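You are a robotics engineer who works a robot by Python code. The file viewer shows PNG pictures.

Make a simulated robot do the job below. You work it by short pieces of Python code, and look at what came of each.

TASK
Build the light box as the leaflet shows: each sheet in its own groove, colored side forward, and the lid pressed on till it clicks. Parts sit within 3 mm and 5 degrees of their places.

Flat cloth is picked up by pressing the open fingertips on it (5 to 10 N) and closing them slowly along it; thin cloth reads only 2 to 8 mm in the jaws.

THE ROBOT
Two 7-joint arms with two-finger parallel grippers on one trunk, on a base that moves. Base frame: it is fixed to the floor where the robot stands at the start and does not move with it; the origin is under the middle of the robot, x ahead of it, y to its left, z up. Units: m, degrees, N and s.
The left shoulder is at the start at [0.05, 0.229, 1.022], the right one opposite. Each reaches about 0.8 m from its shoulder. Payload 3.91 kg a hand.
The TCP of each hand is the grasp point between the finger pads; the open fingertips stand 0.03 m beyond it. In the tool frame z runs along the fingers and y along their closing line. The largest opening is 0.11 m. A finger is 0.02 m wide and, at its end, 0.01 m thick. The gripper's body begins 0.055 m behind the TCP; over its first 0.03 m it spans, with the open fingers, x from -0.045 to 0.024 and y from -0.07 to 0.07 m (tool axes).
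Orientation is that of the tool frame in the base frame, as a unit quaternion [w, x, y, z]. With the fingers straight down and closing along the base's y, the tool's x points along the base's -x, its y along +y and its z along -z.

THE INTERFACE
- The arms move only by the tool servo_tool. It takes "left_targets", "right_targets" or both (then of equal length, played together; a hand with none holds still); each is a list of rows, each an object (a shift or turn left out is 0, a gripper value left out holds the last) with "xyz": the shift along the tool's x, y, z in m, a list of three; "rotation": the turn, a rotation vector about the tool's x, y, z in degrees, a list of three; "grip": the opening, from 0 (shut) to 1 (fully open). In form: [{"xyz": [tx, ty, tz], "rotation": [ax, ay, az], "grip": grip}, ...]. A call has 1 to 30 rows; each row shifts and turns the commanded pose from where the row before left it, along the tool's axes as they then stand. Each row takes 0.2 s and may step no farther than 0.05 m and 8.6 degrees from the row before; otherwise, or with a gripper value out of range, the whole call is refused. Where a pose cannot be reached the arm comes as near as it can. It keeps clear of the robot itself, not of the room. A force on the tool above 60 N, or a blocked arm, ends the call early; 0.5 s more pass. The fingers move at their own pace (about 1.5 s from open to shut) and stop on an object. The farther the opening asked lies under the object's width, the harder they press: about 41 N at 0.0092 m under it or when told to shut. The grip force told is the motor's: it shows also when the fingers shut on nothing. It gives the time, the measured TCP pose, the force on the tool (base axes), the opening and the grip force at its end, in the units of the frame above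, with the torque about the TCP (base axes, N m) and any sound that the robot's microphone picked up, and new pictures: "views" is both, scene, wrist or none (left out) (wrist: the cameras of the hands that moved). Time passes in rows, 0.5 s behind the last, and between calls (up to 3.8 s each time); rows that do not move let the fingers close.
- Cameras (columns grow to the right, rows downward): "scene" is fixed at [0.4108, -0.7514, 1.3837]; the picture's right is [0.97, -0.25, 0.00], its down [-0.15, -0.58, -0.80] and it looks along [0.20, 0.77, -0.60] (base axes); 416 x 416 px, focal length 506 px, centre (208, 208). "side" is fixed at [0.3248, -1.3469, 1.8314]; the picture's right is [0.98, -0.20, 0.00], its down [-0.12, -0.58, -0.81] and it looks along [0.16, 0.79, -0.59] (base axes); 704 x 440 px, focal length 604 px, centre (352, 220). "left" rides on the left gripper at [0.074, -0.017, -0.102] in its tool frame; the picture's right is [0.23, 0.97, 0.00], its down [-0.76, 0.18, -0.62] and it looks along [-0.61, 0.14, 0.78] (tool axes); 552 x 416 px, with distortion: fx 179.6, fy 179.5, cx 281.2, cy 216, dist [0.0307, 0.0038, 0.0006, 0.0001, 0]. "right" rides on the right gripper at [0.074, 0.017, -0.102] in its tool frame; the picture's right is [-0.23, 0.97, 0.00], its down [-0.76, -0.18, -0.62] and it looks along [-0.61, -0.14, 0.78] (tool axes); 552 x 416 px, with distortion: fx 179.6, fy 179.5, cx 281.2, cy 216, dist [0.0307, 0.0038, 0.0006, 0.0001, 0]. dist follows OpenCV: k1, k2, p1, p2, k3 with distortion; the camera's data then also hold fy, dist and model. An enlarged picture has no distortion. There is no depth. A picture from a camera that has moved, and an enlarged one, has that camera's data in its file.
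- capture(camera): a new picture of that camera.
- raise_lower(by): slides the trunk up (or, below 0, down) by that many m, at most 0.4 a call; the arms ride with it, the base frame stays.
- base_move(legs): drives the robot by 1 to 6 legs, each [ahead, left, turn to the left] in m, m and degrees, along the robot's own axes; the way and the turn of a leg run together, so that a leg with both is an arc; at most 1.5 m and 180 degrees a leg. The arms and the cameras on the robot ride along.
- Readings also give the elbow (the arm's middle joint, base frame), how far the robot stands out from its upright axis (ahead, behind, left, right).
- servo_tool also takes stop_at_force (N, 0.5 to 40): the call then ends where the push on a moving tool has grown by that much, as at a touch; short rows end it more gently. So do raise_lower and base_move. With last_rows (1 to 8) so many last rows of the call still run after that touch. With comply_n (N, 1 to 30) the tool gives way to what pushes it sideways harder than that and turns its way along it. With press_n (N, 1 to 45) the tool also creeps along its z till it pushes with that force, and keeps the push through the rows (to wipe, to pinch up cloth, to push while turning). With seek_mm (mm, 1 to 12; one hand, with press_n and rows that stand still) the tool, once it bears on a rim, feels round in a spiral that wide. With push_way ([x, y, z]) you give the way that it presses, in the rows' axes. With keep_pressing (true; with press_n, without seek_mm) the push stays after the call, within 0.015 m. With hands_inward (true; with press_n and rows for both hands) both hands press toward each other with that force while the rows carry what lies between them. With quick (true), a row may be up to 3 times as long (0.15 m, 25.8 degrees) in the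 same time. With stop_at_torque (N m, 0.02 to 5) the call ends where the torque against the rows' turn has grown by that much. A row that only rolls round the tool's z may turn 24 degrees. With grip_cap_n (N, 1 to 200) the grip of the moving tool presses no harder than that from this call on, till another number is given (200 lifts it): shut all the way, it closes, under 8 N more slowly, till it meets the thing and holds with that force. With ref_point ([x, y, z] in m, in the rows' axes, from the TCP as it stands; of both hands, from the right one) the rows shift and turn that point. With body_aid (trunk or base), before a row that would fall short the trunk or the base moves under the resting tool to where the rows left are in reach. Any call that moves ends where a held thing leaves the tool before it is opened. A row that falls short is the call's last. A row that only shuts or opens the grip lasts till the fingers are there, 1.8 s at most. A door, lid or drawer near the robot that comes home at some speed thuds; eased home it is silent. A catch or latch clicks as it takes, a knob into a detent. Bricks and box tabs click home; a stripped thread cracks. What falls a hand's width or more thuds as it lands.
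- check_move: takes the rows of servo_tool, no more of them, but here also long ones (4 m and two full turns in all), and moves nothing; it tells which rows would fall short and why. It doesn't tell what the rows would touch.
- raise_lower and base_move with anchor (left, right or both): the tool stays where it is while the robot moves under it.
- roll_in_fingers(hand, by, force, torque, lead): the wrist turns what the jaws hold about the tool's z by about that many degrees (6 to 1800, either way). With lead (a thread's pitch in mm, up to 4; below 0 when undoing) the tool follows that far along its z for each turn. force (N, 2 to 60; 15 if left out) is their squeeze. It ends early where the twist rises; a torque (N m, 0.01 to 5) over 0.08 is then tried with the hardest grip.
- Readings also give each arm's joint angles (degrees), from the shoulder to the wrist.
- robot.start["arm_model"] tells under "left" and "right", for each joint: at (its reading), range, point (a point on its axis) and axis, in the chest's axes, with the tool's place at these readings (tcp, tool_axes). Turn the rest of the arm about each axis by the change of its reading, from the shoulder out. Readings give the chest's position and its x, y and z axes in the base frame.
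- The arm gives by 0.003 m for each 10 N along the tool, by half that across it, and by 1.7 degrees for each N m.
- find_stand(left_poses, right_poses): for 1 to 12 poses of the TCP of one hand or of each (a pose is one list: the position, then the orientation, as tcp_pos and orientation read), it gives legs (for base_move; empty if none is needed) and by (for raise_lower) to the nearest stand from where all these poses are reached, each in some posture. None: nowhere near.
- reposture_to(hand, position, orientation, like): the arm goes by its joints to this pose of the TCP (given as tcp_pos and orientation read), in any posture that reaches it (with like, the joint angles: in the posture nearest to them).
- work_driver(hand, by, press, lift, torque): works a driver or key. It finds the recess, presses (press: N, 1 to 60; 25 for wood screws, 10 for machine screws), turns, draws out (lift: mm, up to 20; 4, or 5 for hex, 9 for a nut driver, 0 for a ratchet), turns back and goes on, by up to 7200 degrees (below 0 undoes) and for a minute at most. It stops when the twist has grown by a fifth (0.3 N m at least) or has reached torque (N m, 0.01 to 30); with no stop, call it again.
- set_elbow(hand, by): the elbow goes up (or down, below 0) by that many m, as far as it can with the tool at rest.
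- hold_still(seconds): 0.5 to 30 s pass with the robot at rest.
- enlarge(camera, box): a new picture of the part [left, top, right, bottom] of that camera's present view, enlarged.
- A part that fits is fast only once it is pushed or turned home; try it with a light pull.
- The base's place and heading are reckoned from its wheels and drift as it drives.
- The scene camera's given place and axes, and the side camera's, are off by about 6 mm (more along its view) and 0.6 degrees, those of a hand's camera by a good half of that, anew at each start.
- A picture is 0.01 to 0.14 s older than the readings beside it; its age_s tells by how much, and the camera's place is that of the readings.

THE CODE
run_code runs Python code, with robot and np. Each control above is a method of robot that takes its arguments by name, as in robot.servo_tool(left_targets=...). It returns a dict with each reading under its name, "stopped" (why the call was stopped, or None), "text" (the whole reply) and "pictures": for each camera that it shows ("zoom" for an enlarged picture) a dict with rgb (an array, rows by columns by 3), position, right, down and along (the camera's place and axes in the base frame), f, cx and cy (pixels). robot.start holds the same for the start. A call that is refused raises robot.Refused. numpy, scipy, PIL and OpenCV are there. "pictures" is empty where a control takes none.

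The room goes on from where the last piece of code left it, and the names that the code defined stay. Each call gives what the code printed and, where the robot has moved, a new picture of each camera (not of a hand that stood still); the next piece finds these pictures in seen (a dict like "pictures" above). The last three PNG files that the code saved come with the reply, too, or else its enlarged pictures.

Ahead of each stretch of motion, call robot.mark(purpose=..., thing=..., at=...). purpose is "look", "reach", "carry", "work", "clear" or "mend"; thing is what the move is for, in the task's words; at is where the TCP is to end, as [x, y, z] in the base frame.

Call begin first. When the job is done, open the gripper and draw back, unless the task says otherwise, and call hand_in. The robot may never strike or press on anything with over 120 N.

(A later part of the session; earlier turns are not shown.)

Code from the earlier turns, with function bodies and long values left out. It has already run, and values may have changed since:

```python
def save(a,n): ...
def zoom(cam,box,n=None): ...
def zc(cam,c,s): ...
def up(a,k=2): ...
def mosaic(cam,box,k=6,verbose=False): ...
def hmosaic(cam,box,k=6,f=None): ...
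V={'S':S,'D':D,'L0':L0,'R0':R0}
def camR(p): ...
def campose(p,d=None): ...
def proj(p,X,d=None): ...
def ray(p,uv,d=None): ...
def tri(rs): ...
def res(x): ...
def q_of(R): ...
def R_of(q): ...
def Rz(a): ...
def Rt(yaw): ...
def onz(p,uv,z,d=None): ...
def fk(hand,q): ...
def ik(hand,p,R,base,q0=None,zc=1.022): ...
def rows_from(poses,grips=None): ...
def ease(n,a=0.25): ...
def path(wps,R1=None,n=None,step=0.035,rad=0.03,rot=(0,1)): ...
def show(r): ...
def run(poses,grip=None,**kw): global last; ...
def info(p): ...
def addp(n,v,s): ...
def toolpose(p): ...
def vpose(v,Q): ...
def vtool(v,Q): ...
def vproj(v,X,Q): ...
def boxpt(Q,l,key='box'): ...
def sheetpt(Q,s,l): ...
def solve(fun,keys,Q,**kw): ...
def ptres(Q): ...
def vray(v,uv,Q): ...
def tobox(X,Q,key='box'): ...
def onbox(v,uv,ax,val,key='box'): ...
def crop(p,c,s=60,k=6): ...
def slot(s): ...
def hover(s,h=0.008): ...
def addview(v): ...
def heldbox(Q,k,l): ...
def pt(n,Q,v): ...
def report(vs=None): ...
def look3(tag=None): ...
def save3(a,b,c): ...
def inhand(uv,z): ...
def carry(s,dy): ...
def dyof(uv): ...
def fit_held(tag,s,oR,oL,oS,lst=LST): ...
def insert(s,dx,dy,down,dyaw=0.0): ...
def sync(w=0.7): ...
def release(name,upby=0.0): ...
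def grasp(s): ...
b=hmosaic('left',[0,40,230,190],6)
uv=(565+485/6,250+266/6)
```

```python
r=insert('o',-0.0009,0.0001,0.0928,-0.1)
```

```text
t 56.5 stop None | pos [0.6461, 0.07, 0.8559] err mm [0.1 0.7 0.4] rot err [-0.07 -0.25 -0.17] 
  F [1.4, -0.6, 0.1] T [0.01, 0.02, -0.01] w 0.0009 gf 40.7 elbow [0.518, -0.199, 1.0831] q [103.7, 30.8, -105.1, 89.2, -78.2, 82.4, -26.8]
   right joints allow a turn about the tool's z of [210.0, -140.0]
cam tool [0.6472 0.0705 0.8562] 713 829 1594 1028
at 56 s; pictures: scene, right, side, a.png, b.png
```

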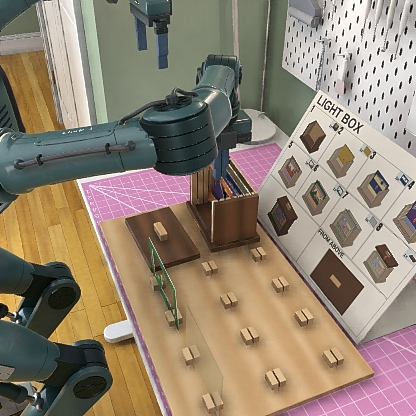

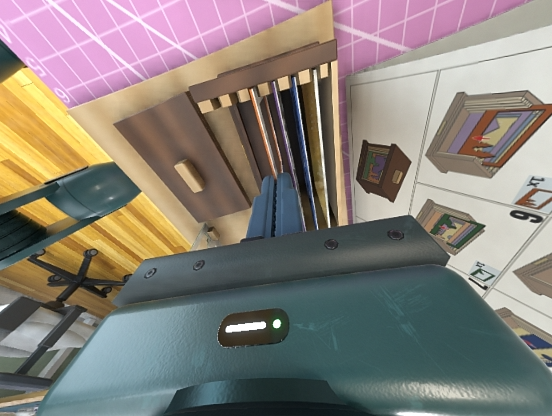

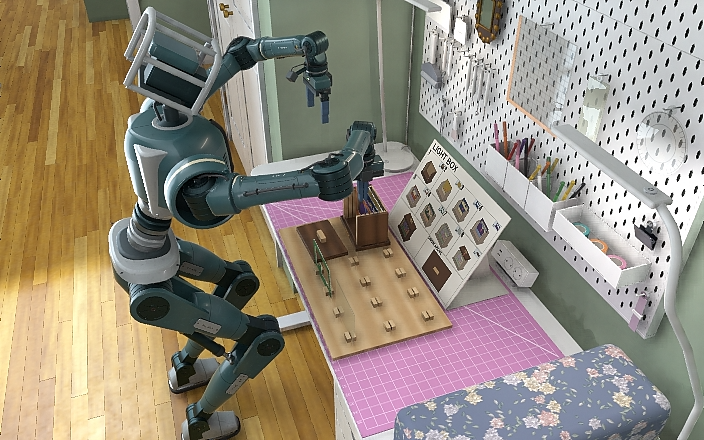

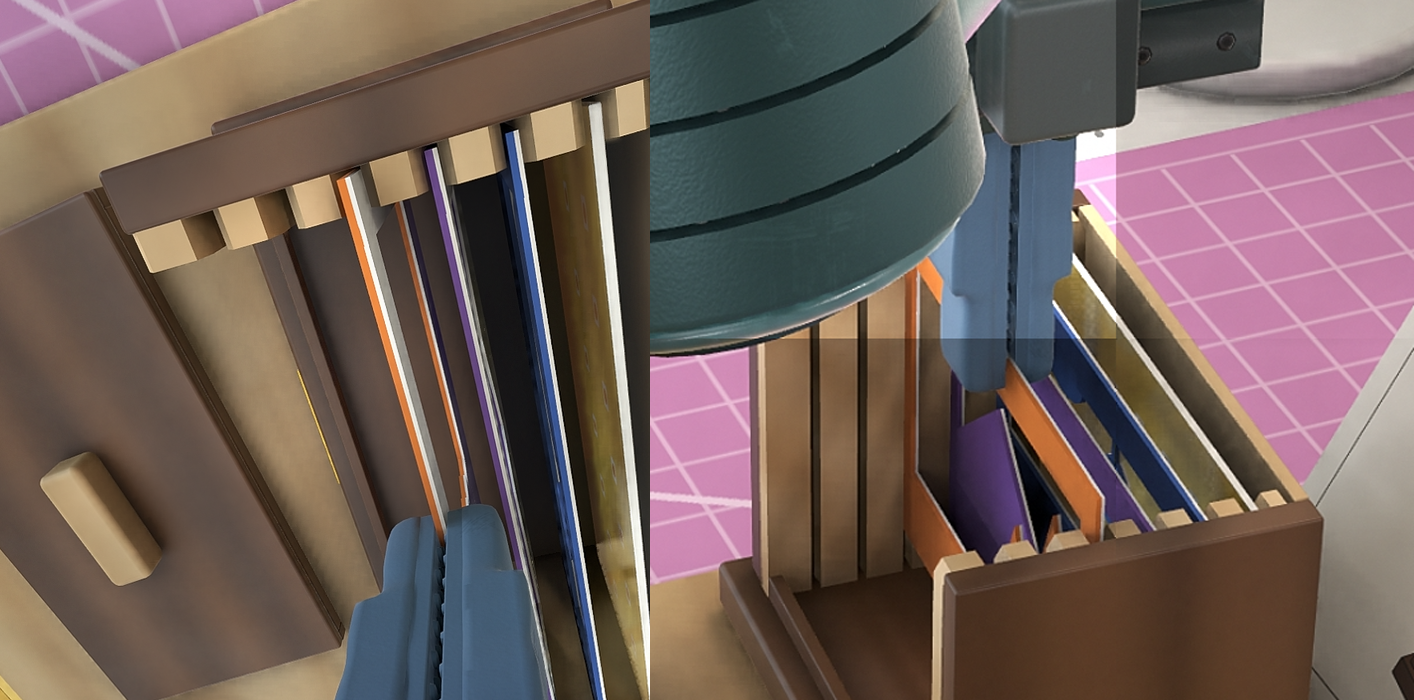

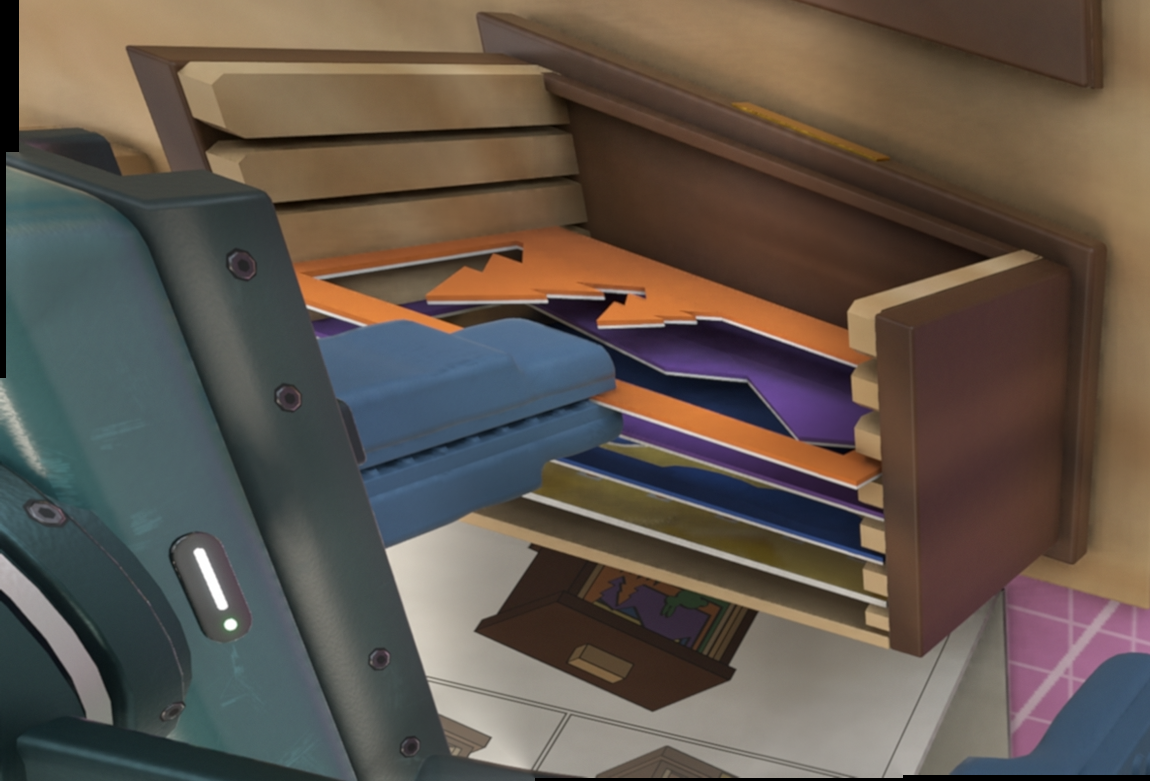

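```python
r=release('orange sheet')
b=hmosaic('left',[0,40,230,190],6); save(b['rgb'][100:,:1150],'b.png')
sync(0.5)
r=grasp('g')
```

```text
t 57.0 stop None | pos [0.6459, 0.0701, 0.8558] err mm [-0.1  0.8  0.3] rot err [-0.08 -0.08 -0.01] 
  F [-0.2, 0.2, -0.3] T [0.0, 0.03, 0.01] w 0.0196 gf 0.1 elbow [0.518, -0.199, 1.0831] q [103.7, 30.8, -105.1, 89.2, -78.2, 82.4, -26.8]
   left_mean force [0.14, 0.03, -0.25]
   right_mean force [0.29, -0.13, 0.0]
   right joints allow a turn about the tool's z of [210.0, -140.0]
sync [0.6469 0.0703 0.8563] [-0.07 -0.08 -0.  ]
12 every row is in reach
t 60.4 stop None | pos [0.493, -0.1241, 0.8251] err mm [-2.   0.5 -0.9] rot err [-0.   -0.   -0.08] 
  F [0.5, 0.9, 0.4] T [0.0, -0.05, 0.05] w 0.0009 gf 41.3 elbow [0.3657, -0.3924, 1.0397] q [109.0, 78.6, -111.9, 135.0, -89.7, 85.1, -30.2]
   left_mean force [-0.08, 0.18, 0.19]
   right_mean force [-0.43, -0.41, -0.26]
   right joints allow a turn about the tool's z of [200.0, -140.0]
cam tool [ 0.4942 -0.1243  0.8258]
at 60 s; pictures: scene, right, side, b.png, a.png, c.png
```

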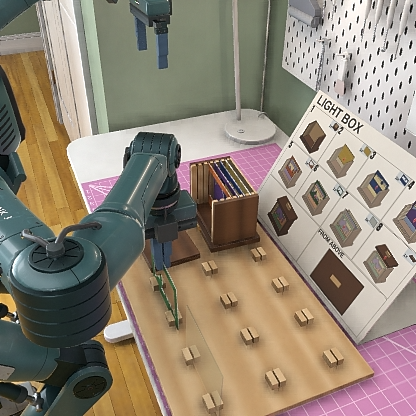

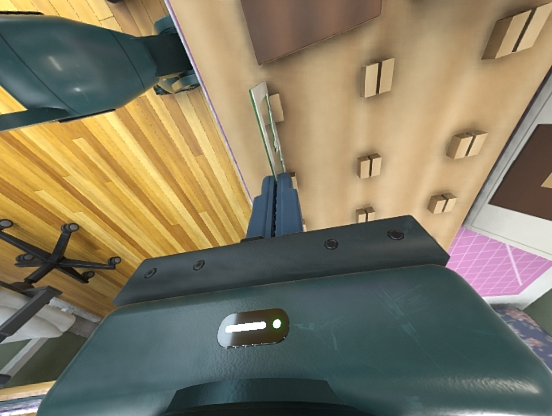

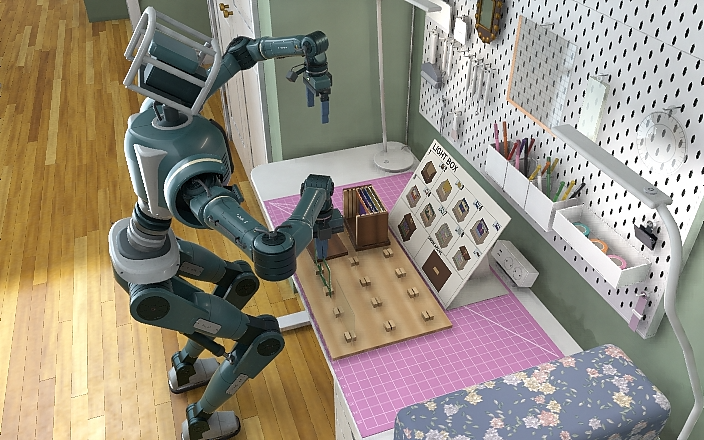

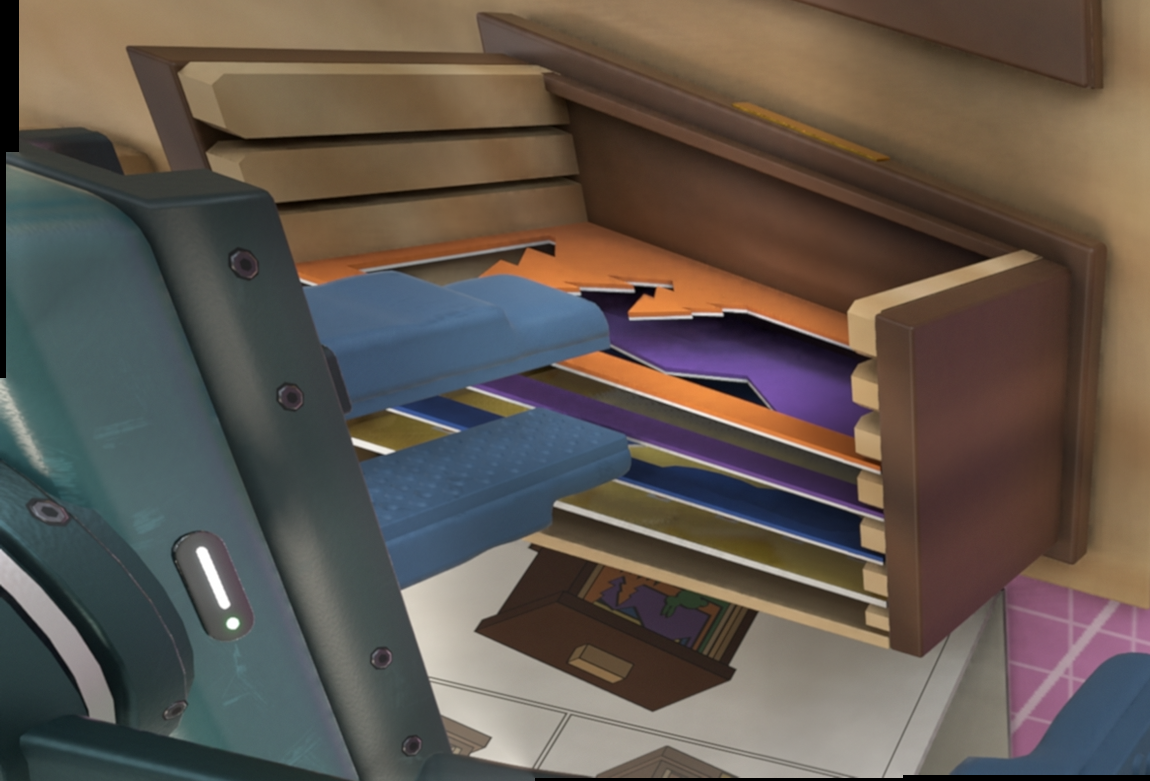

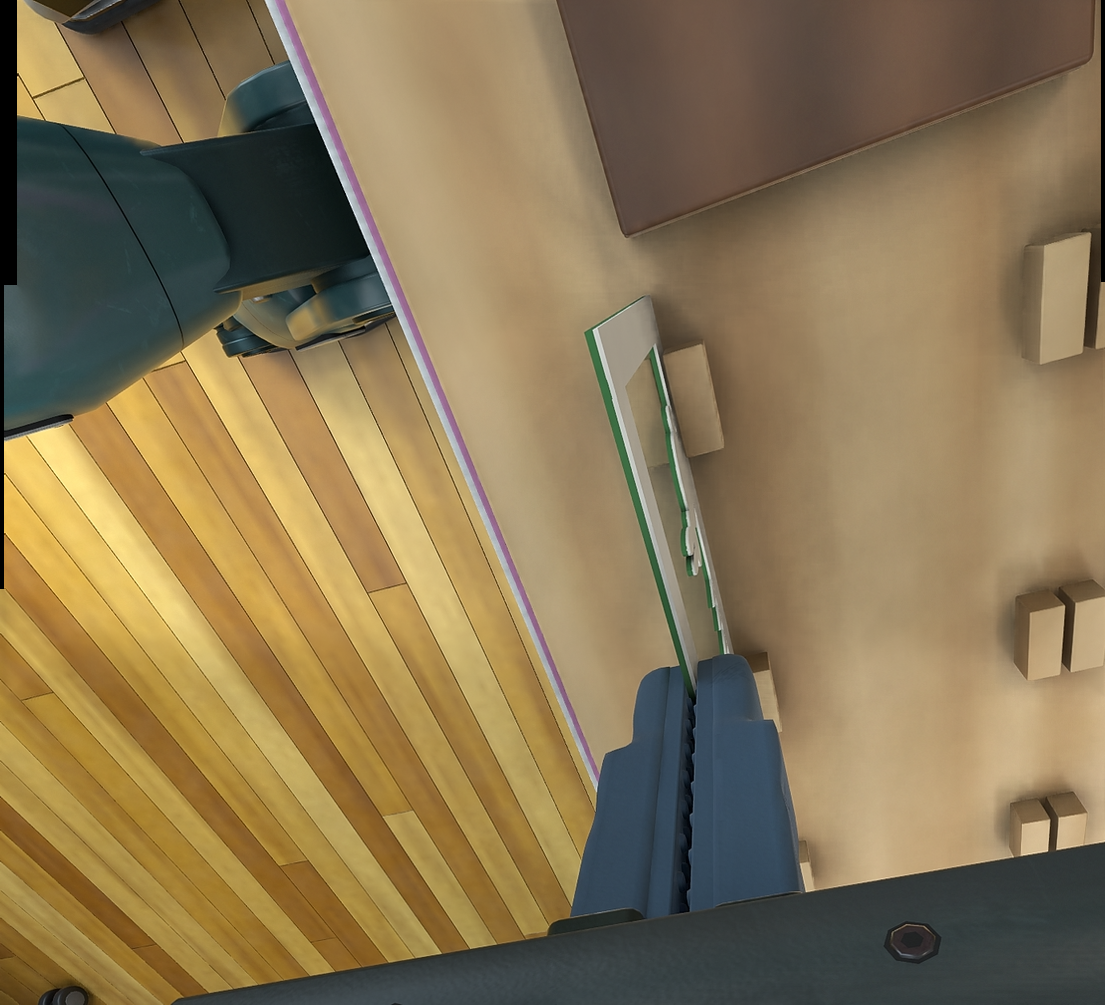

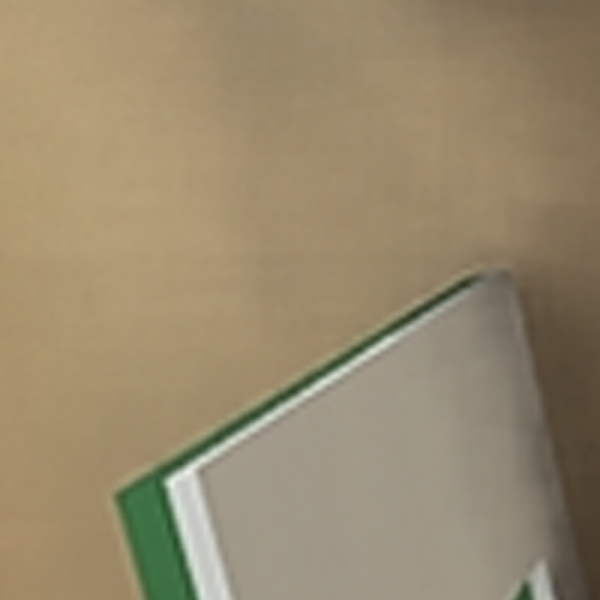

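```python
uv=(565+510/6,250+268/6); print(dyof(uv))
r=carry('g',dyof(uv)-0.0006)
```

```text
0.0012497592542321093
[0.6339 0.0686 0.9483]
15 every row is in reach
t 63.7 stop None | pos [0.6319, 0.0698, 0.9458] err mm [-2.   1.2 -2.5] rot err [-0.23 -0.25 -0.11] 
  F [0.6, -0.6, -0.3] T [0.04, -0.02, 0.01] w 0.0008 gf 41.2 elbow [0.5027, -0.2016, 1.1255] q [113.5, 30.7, -102.4, 88.7, -70.3, 90.6, -27.1]
   right joints allow a turn about the tool's z of [220.0, -140.0]
cam tool [0.6316 0.0707 0.947 ] 713 829 1594 1028
at 64 s; pictures: scene, right, side, a.png, b.png, c.png
```

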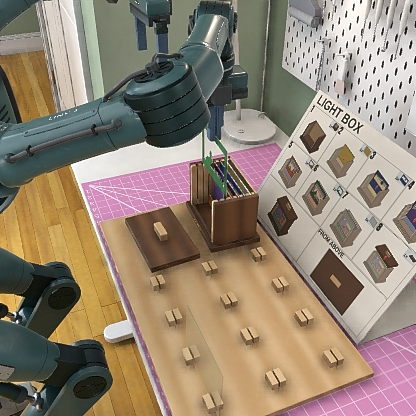

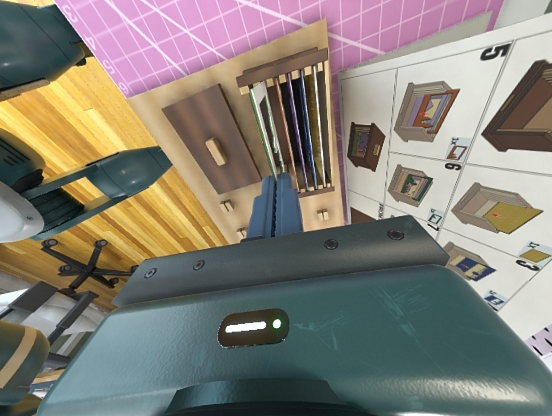

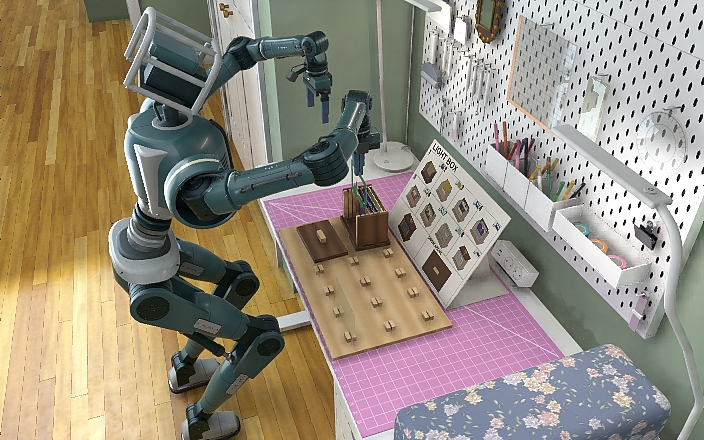

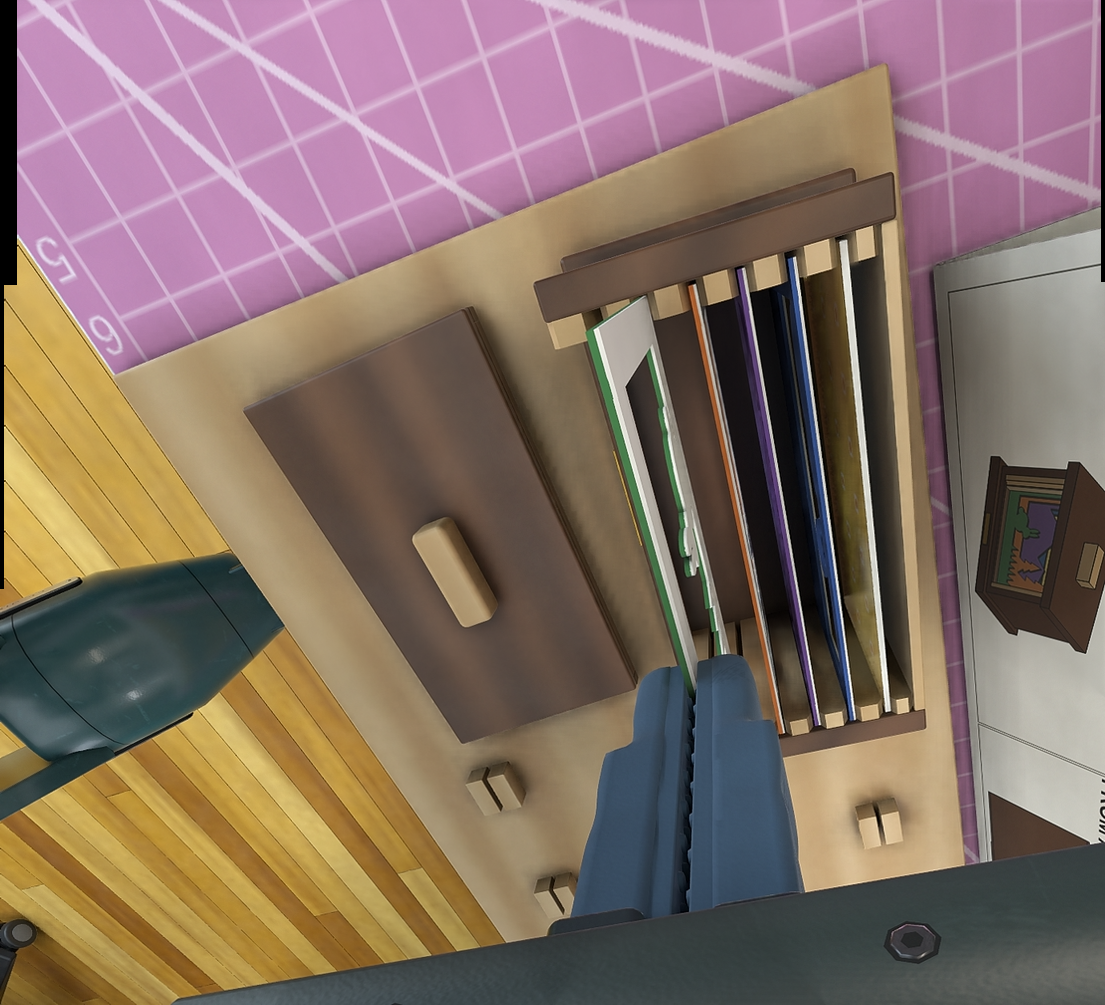

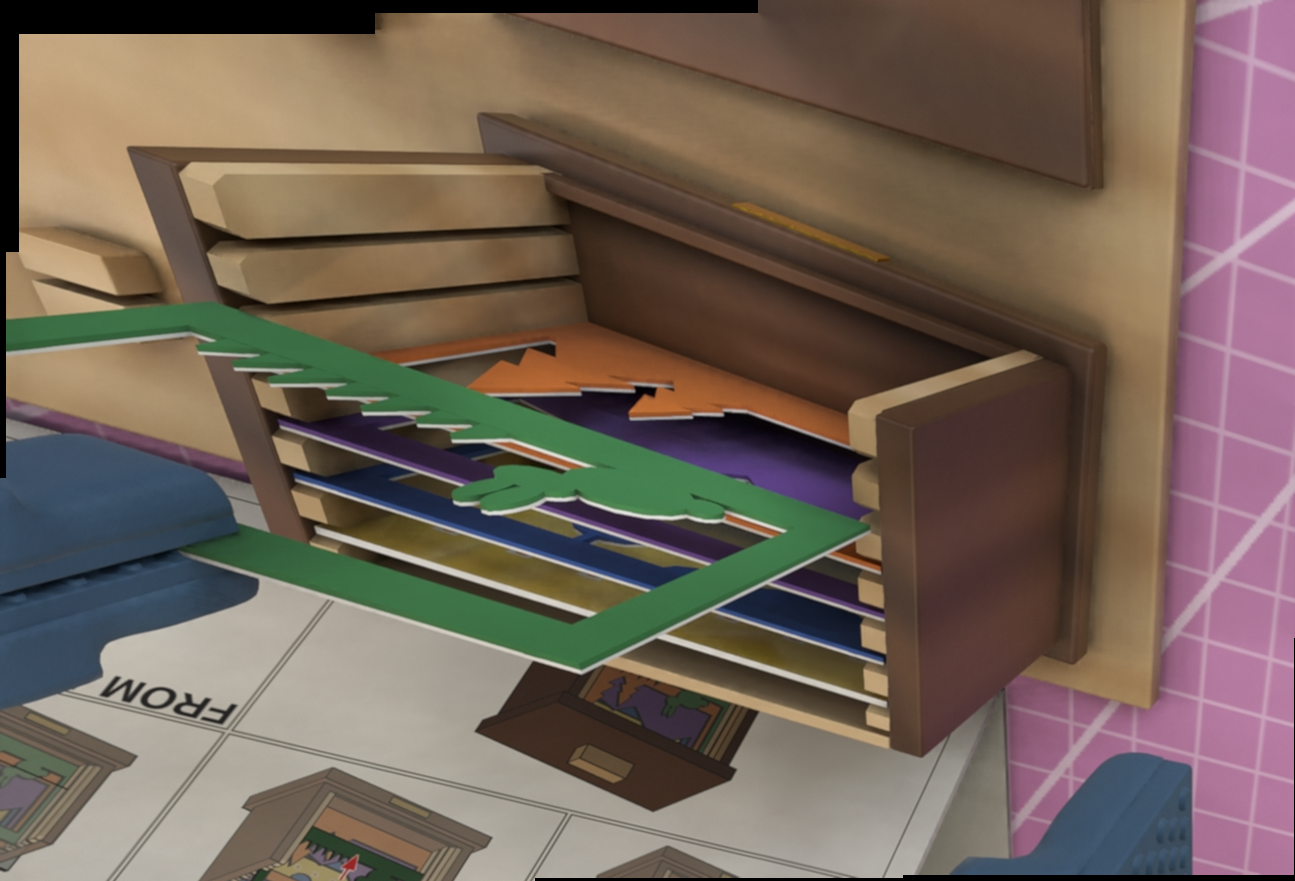

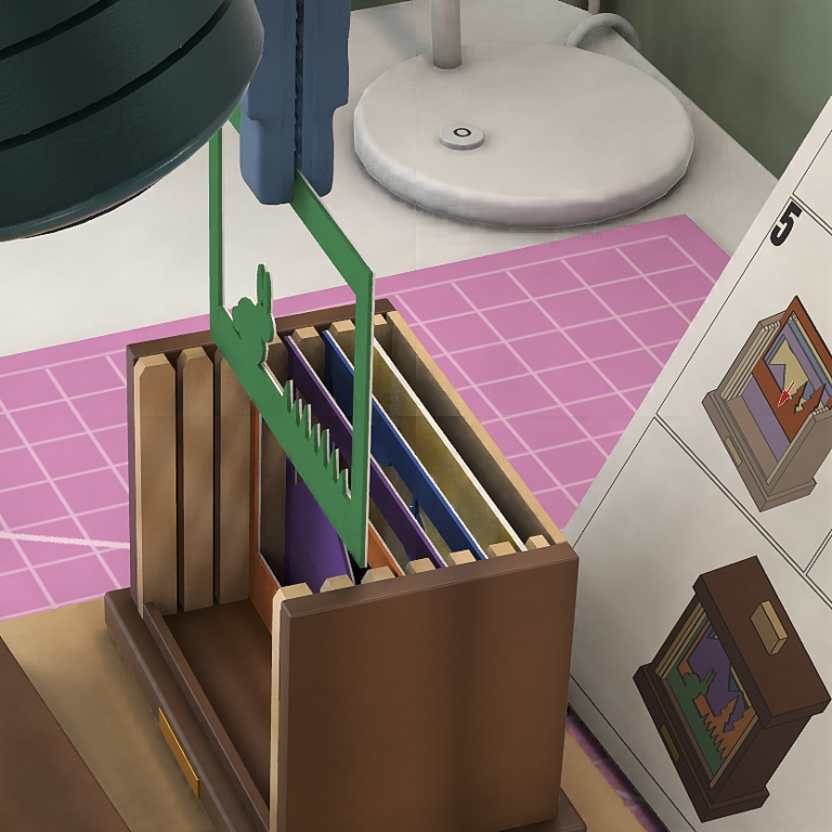

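```python
h=fit_held('hg','g',dict(XFL=(533,283),XBL=(892,171),XfL=(546,323),XbL=(896,218),XBR=(926,729),LFL=(243,410),LBL=(466,308),LFR=(463,744),hTL=(585,332),hTLb=(598,328),hBLb=(648,295)),
 dict(hBR=(214,302),hBL=(869,526),hTL=(582,667)),dict(hTR=(370,274),hBL=(210,337),hBR=(362,570)))
save(crop(V['Rhg'],(615,300),50,6),'c.png')
```

```text
dx 0.69 dy 0.61 z 4.01 rot [-0.12 -0.2  -0.14] maxres 2.108254051737049 tool-cmd [ 0.2  1.  -1.3] tips over rim 94.20583103466195
at 64 s; pictures: c.png
```

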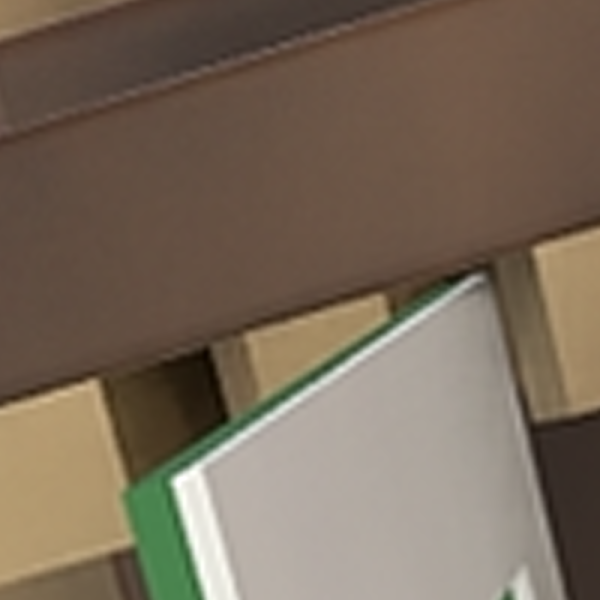

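```python
r=insert('g',-0.0003,-0.0005,0.0922)
```

```text
t 68.4 stop None | pos [0.6317, 0.0683, 0.8566] err mm [-1.9  0.2  0.5] rot err [-0.23 -0.25  0.05] 
  F [-0.1, 0.8, -0.3] T [0.01, 0.06, 0.01] w 0.0008 gf 40.6 elbow [0.5149, -0.2038, 1.0851] q [104.9, 31.8, -106.1, 92.6, -77.9, 81.6, -24.9]
   right joints allow a turn about the tool's z of [210.0, -140.0]
cam tool [0.6339 0.0668 0.8558] 713 829 1594 1028
at 68 s; pictures: scene, right, side, a.png, b.png
```

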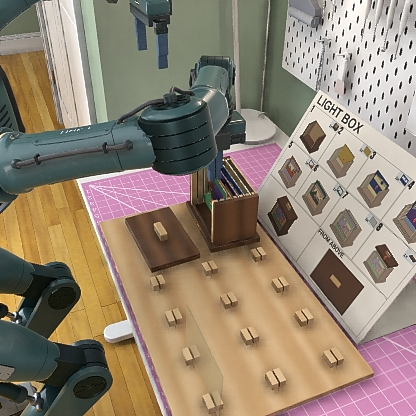

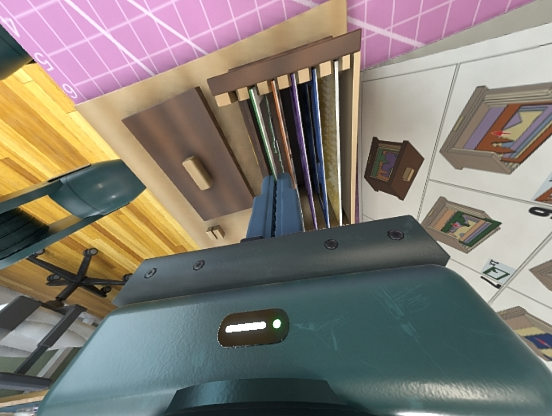

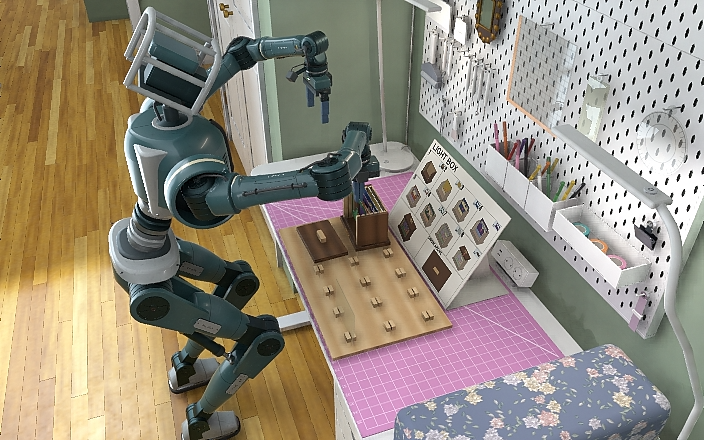

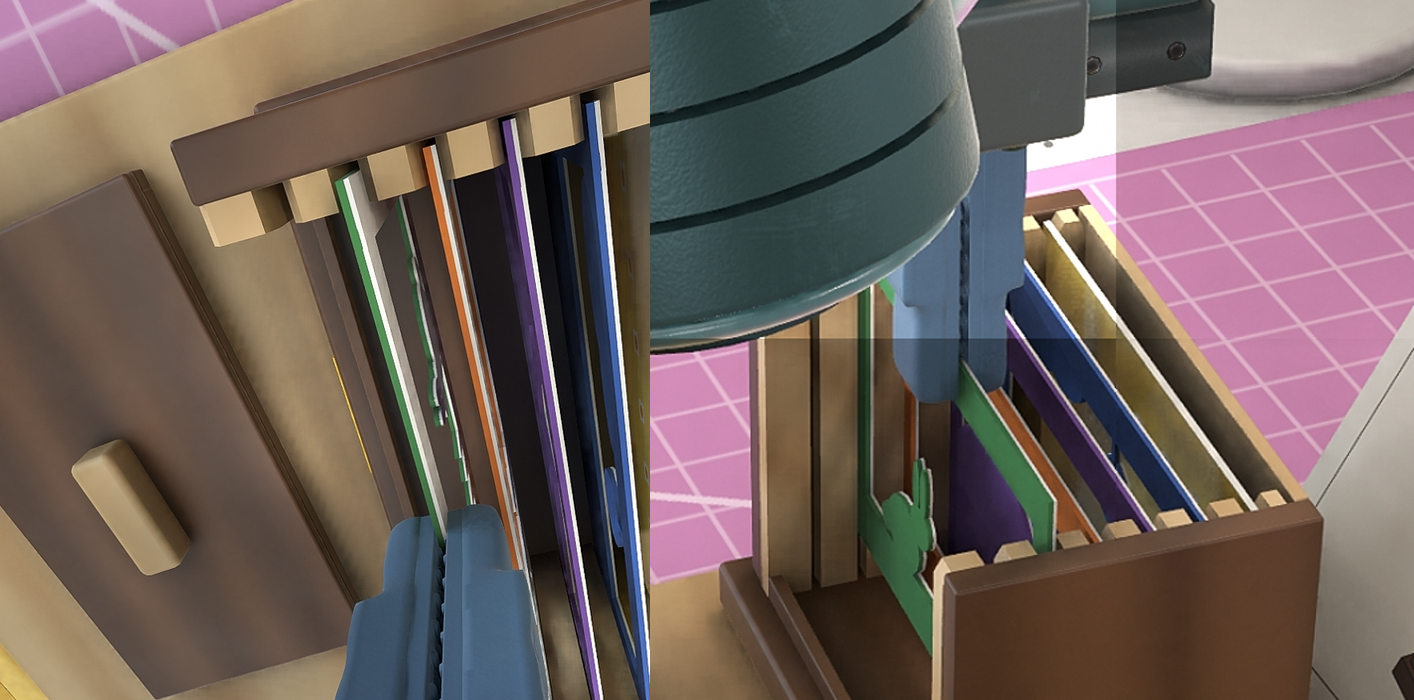

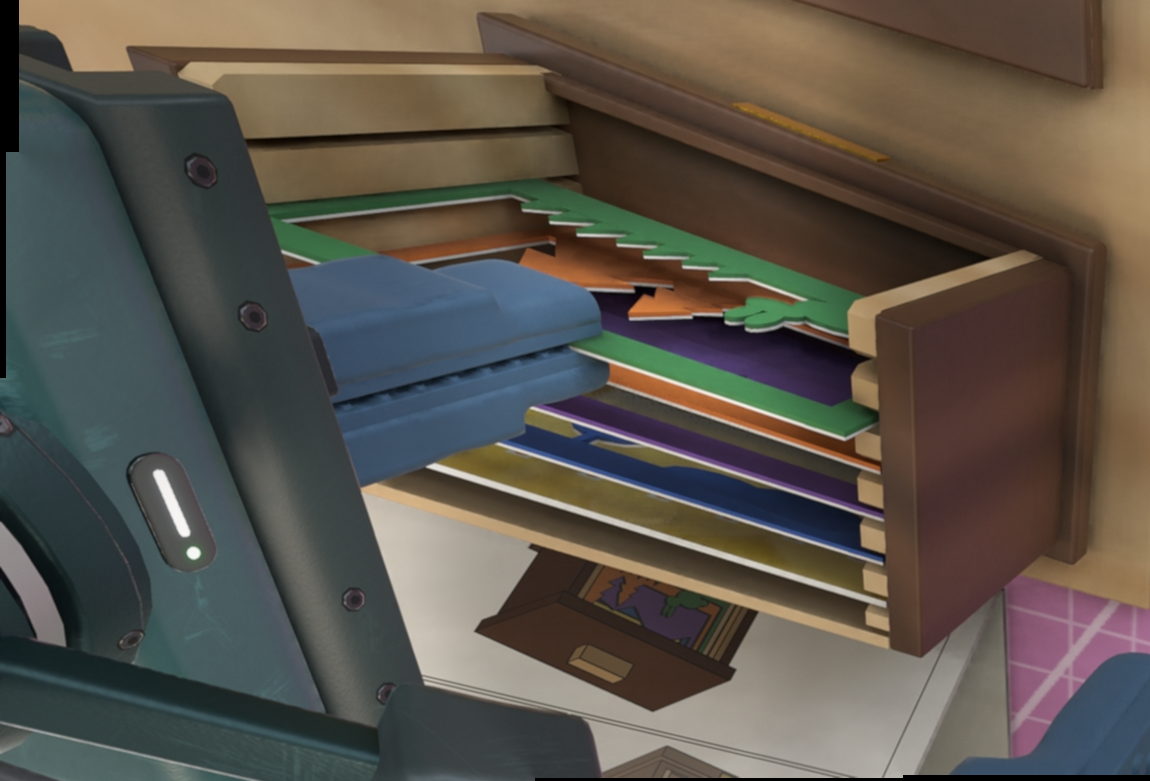

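```python
r=release('green sheet')
b=hmosaic('left',[0,40,230,190],6); save(b['rgb'][100:,:1150],'b.png')
sync(0.5)
r=grasp('c')
```

```text
t 69.2 stop None | pos [0.6317, 0.0683, 0.8566] err mm [-1.9  0.2  0.5] rot err [-0.23 -0.25  0.05] 
  F [-0.3, 0.5, -0.4] T [-0.04, 0.03, 0.0] w 0.0197 gf 0.1 elbow [0.5149, -0.2038, 1.0851] q [104.9, 31.8, -106.1, 92.6, -77.9, 81.6, -24.9]
   left_mean force [-0.08, -0.09, -0.08]
   right_mean force [-0.24, -0.13, 0.33]
   right joints allow a turn about the tool's z of [210.0, -140.0]
sync [0.6333 0.0676 0.8566] [-0.23 -0.19  0.11]
17 every row is in reach
t 73.7 stop None | pos [0.5189, -0.2981, 0.8254] err mm [-0.7 -0.  -0.6] rot err [-0.17  0.15 -0.  ] 
  F [0.5, 0.7, 0.2] T [0.0, -0.03, 0.0] w 0.0006 gf 41.3 elbow [0.2469, -0.4237, 0.9953] q [113.8, 102.3, -111.4, 118.2, -93.5, 94.2, -69.1]
   left_mean force [-0.09, 0.12, -0.1]
   right_mean force [-0.11, 0.13, -0.25]
   right joints allow a turn about the tool's z of [240.0, -100.0]
cam tool [ 0.5191 -0.2986  0.8258]
at 74 s; pictures: scene, right, side, b.png, a.png, c.png
```

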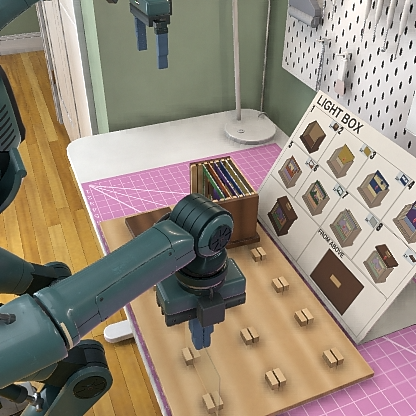

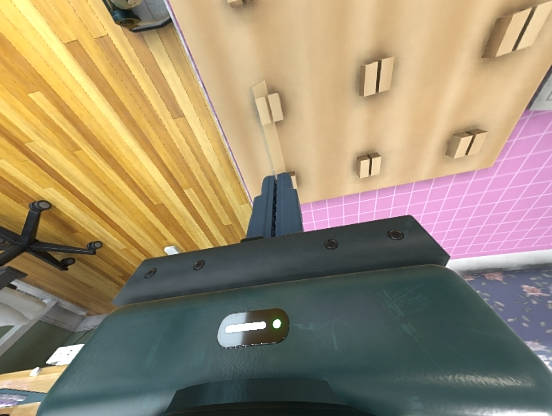

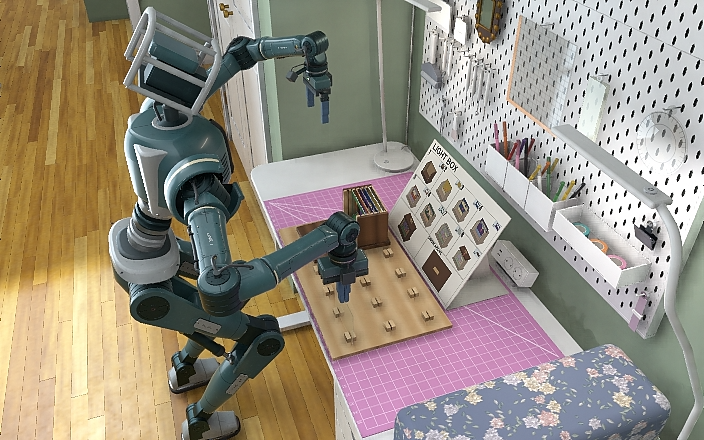

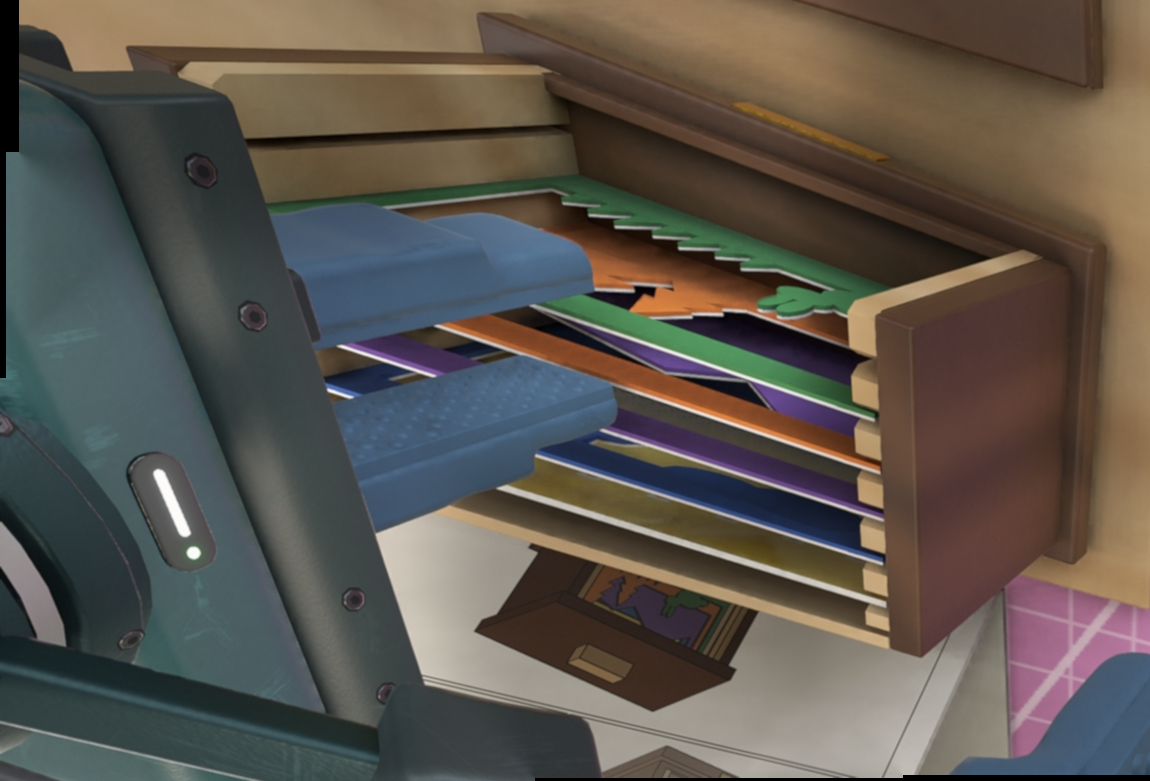

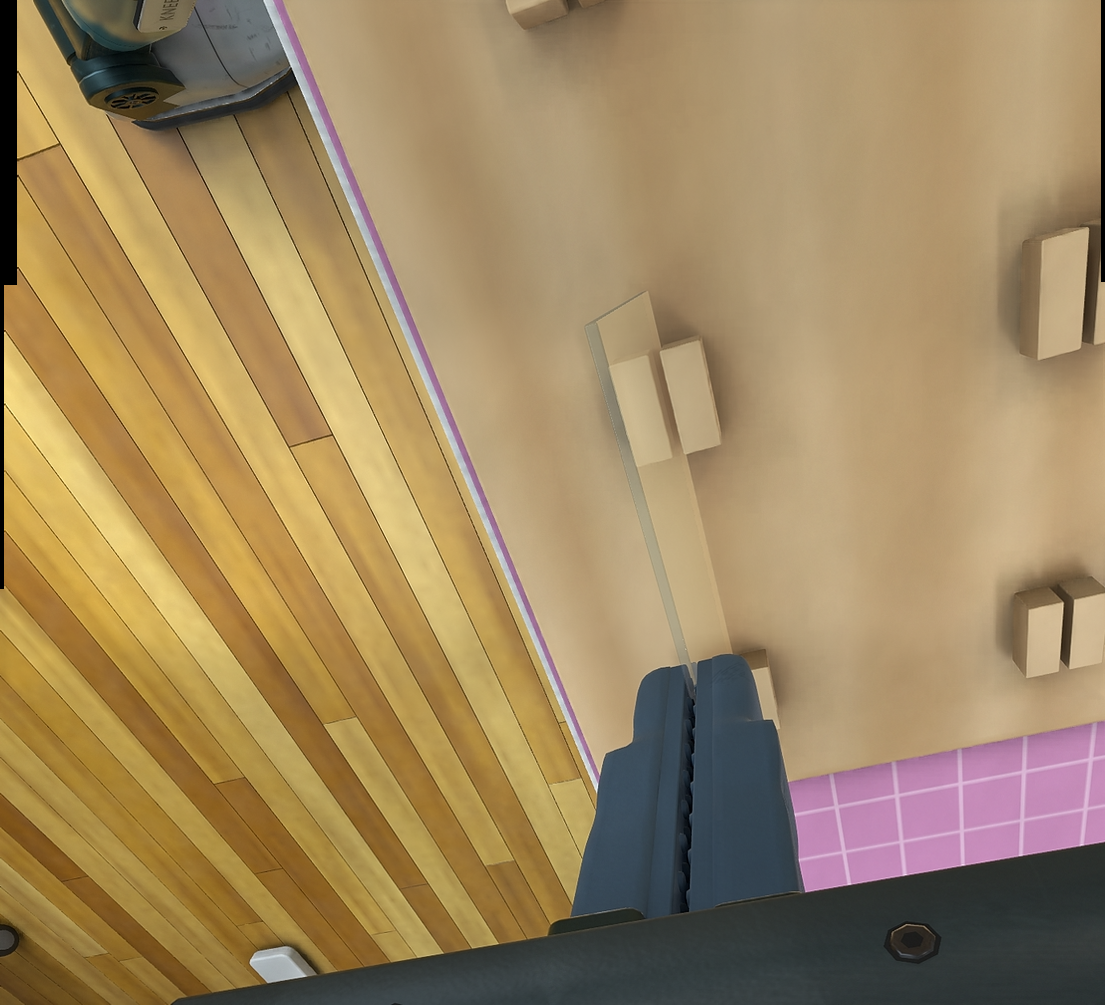

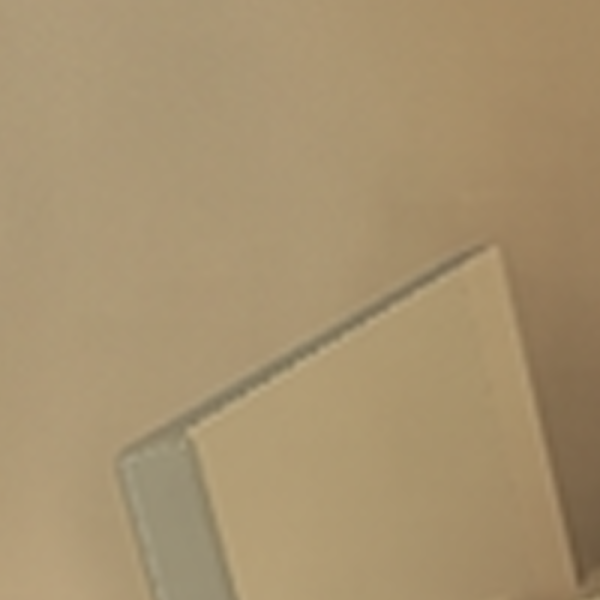

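```python
uv=(565+499/6,250+243/6); print(dyof(uv))
r=carry('c',dyof(uv)-0.0005)
```

```text
0.00032818468624791486
[0.621  0.0666 0.9483]
21 every row is in reach
t 78.4 stop None | pos [0.62, 0.0677, 0.9472] err mm [-1.   1.1 -1.1] rot err [-0.01  0.32  0.05] 
  F [-1.0, -0.8, -0.3] T [0.04, -0.01, -0.03] w 0.0006 gf 41.5 elbow [0.5009, -0.2093, 1.1273] q [112.9, 32.1, -100.9, 91.8, -70.5, 91.2, -25.1]
   right joints allow a turn about the tool's z of [210.0, -150.0]
cam tool [0.6215 0.0669 0.948 ] 713 829 1594 1028
at 78 s; pictures: scene, right, side, a.png, b.png, c.png
```

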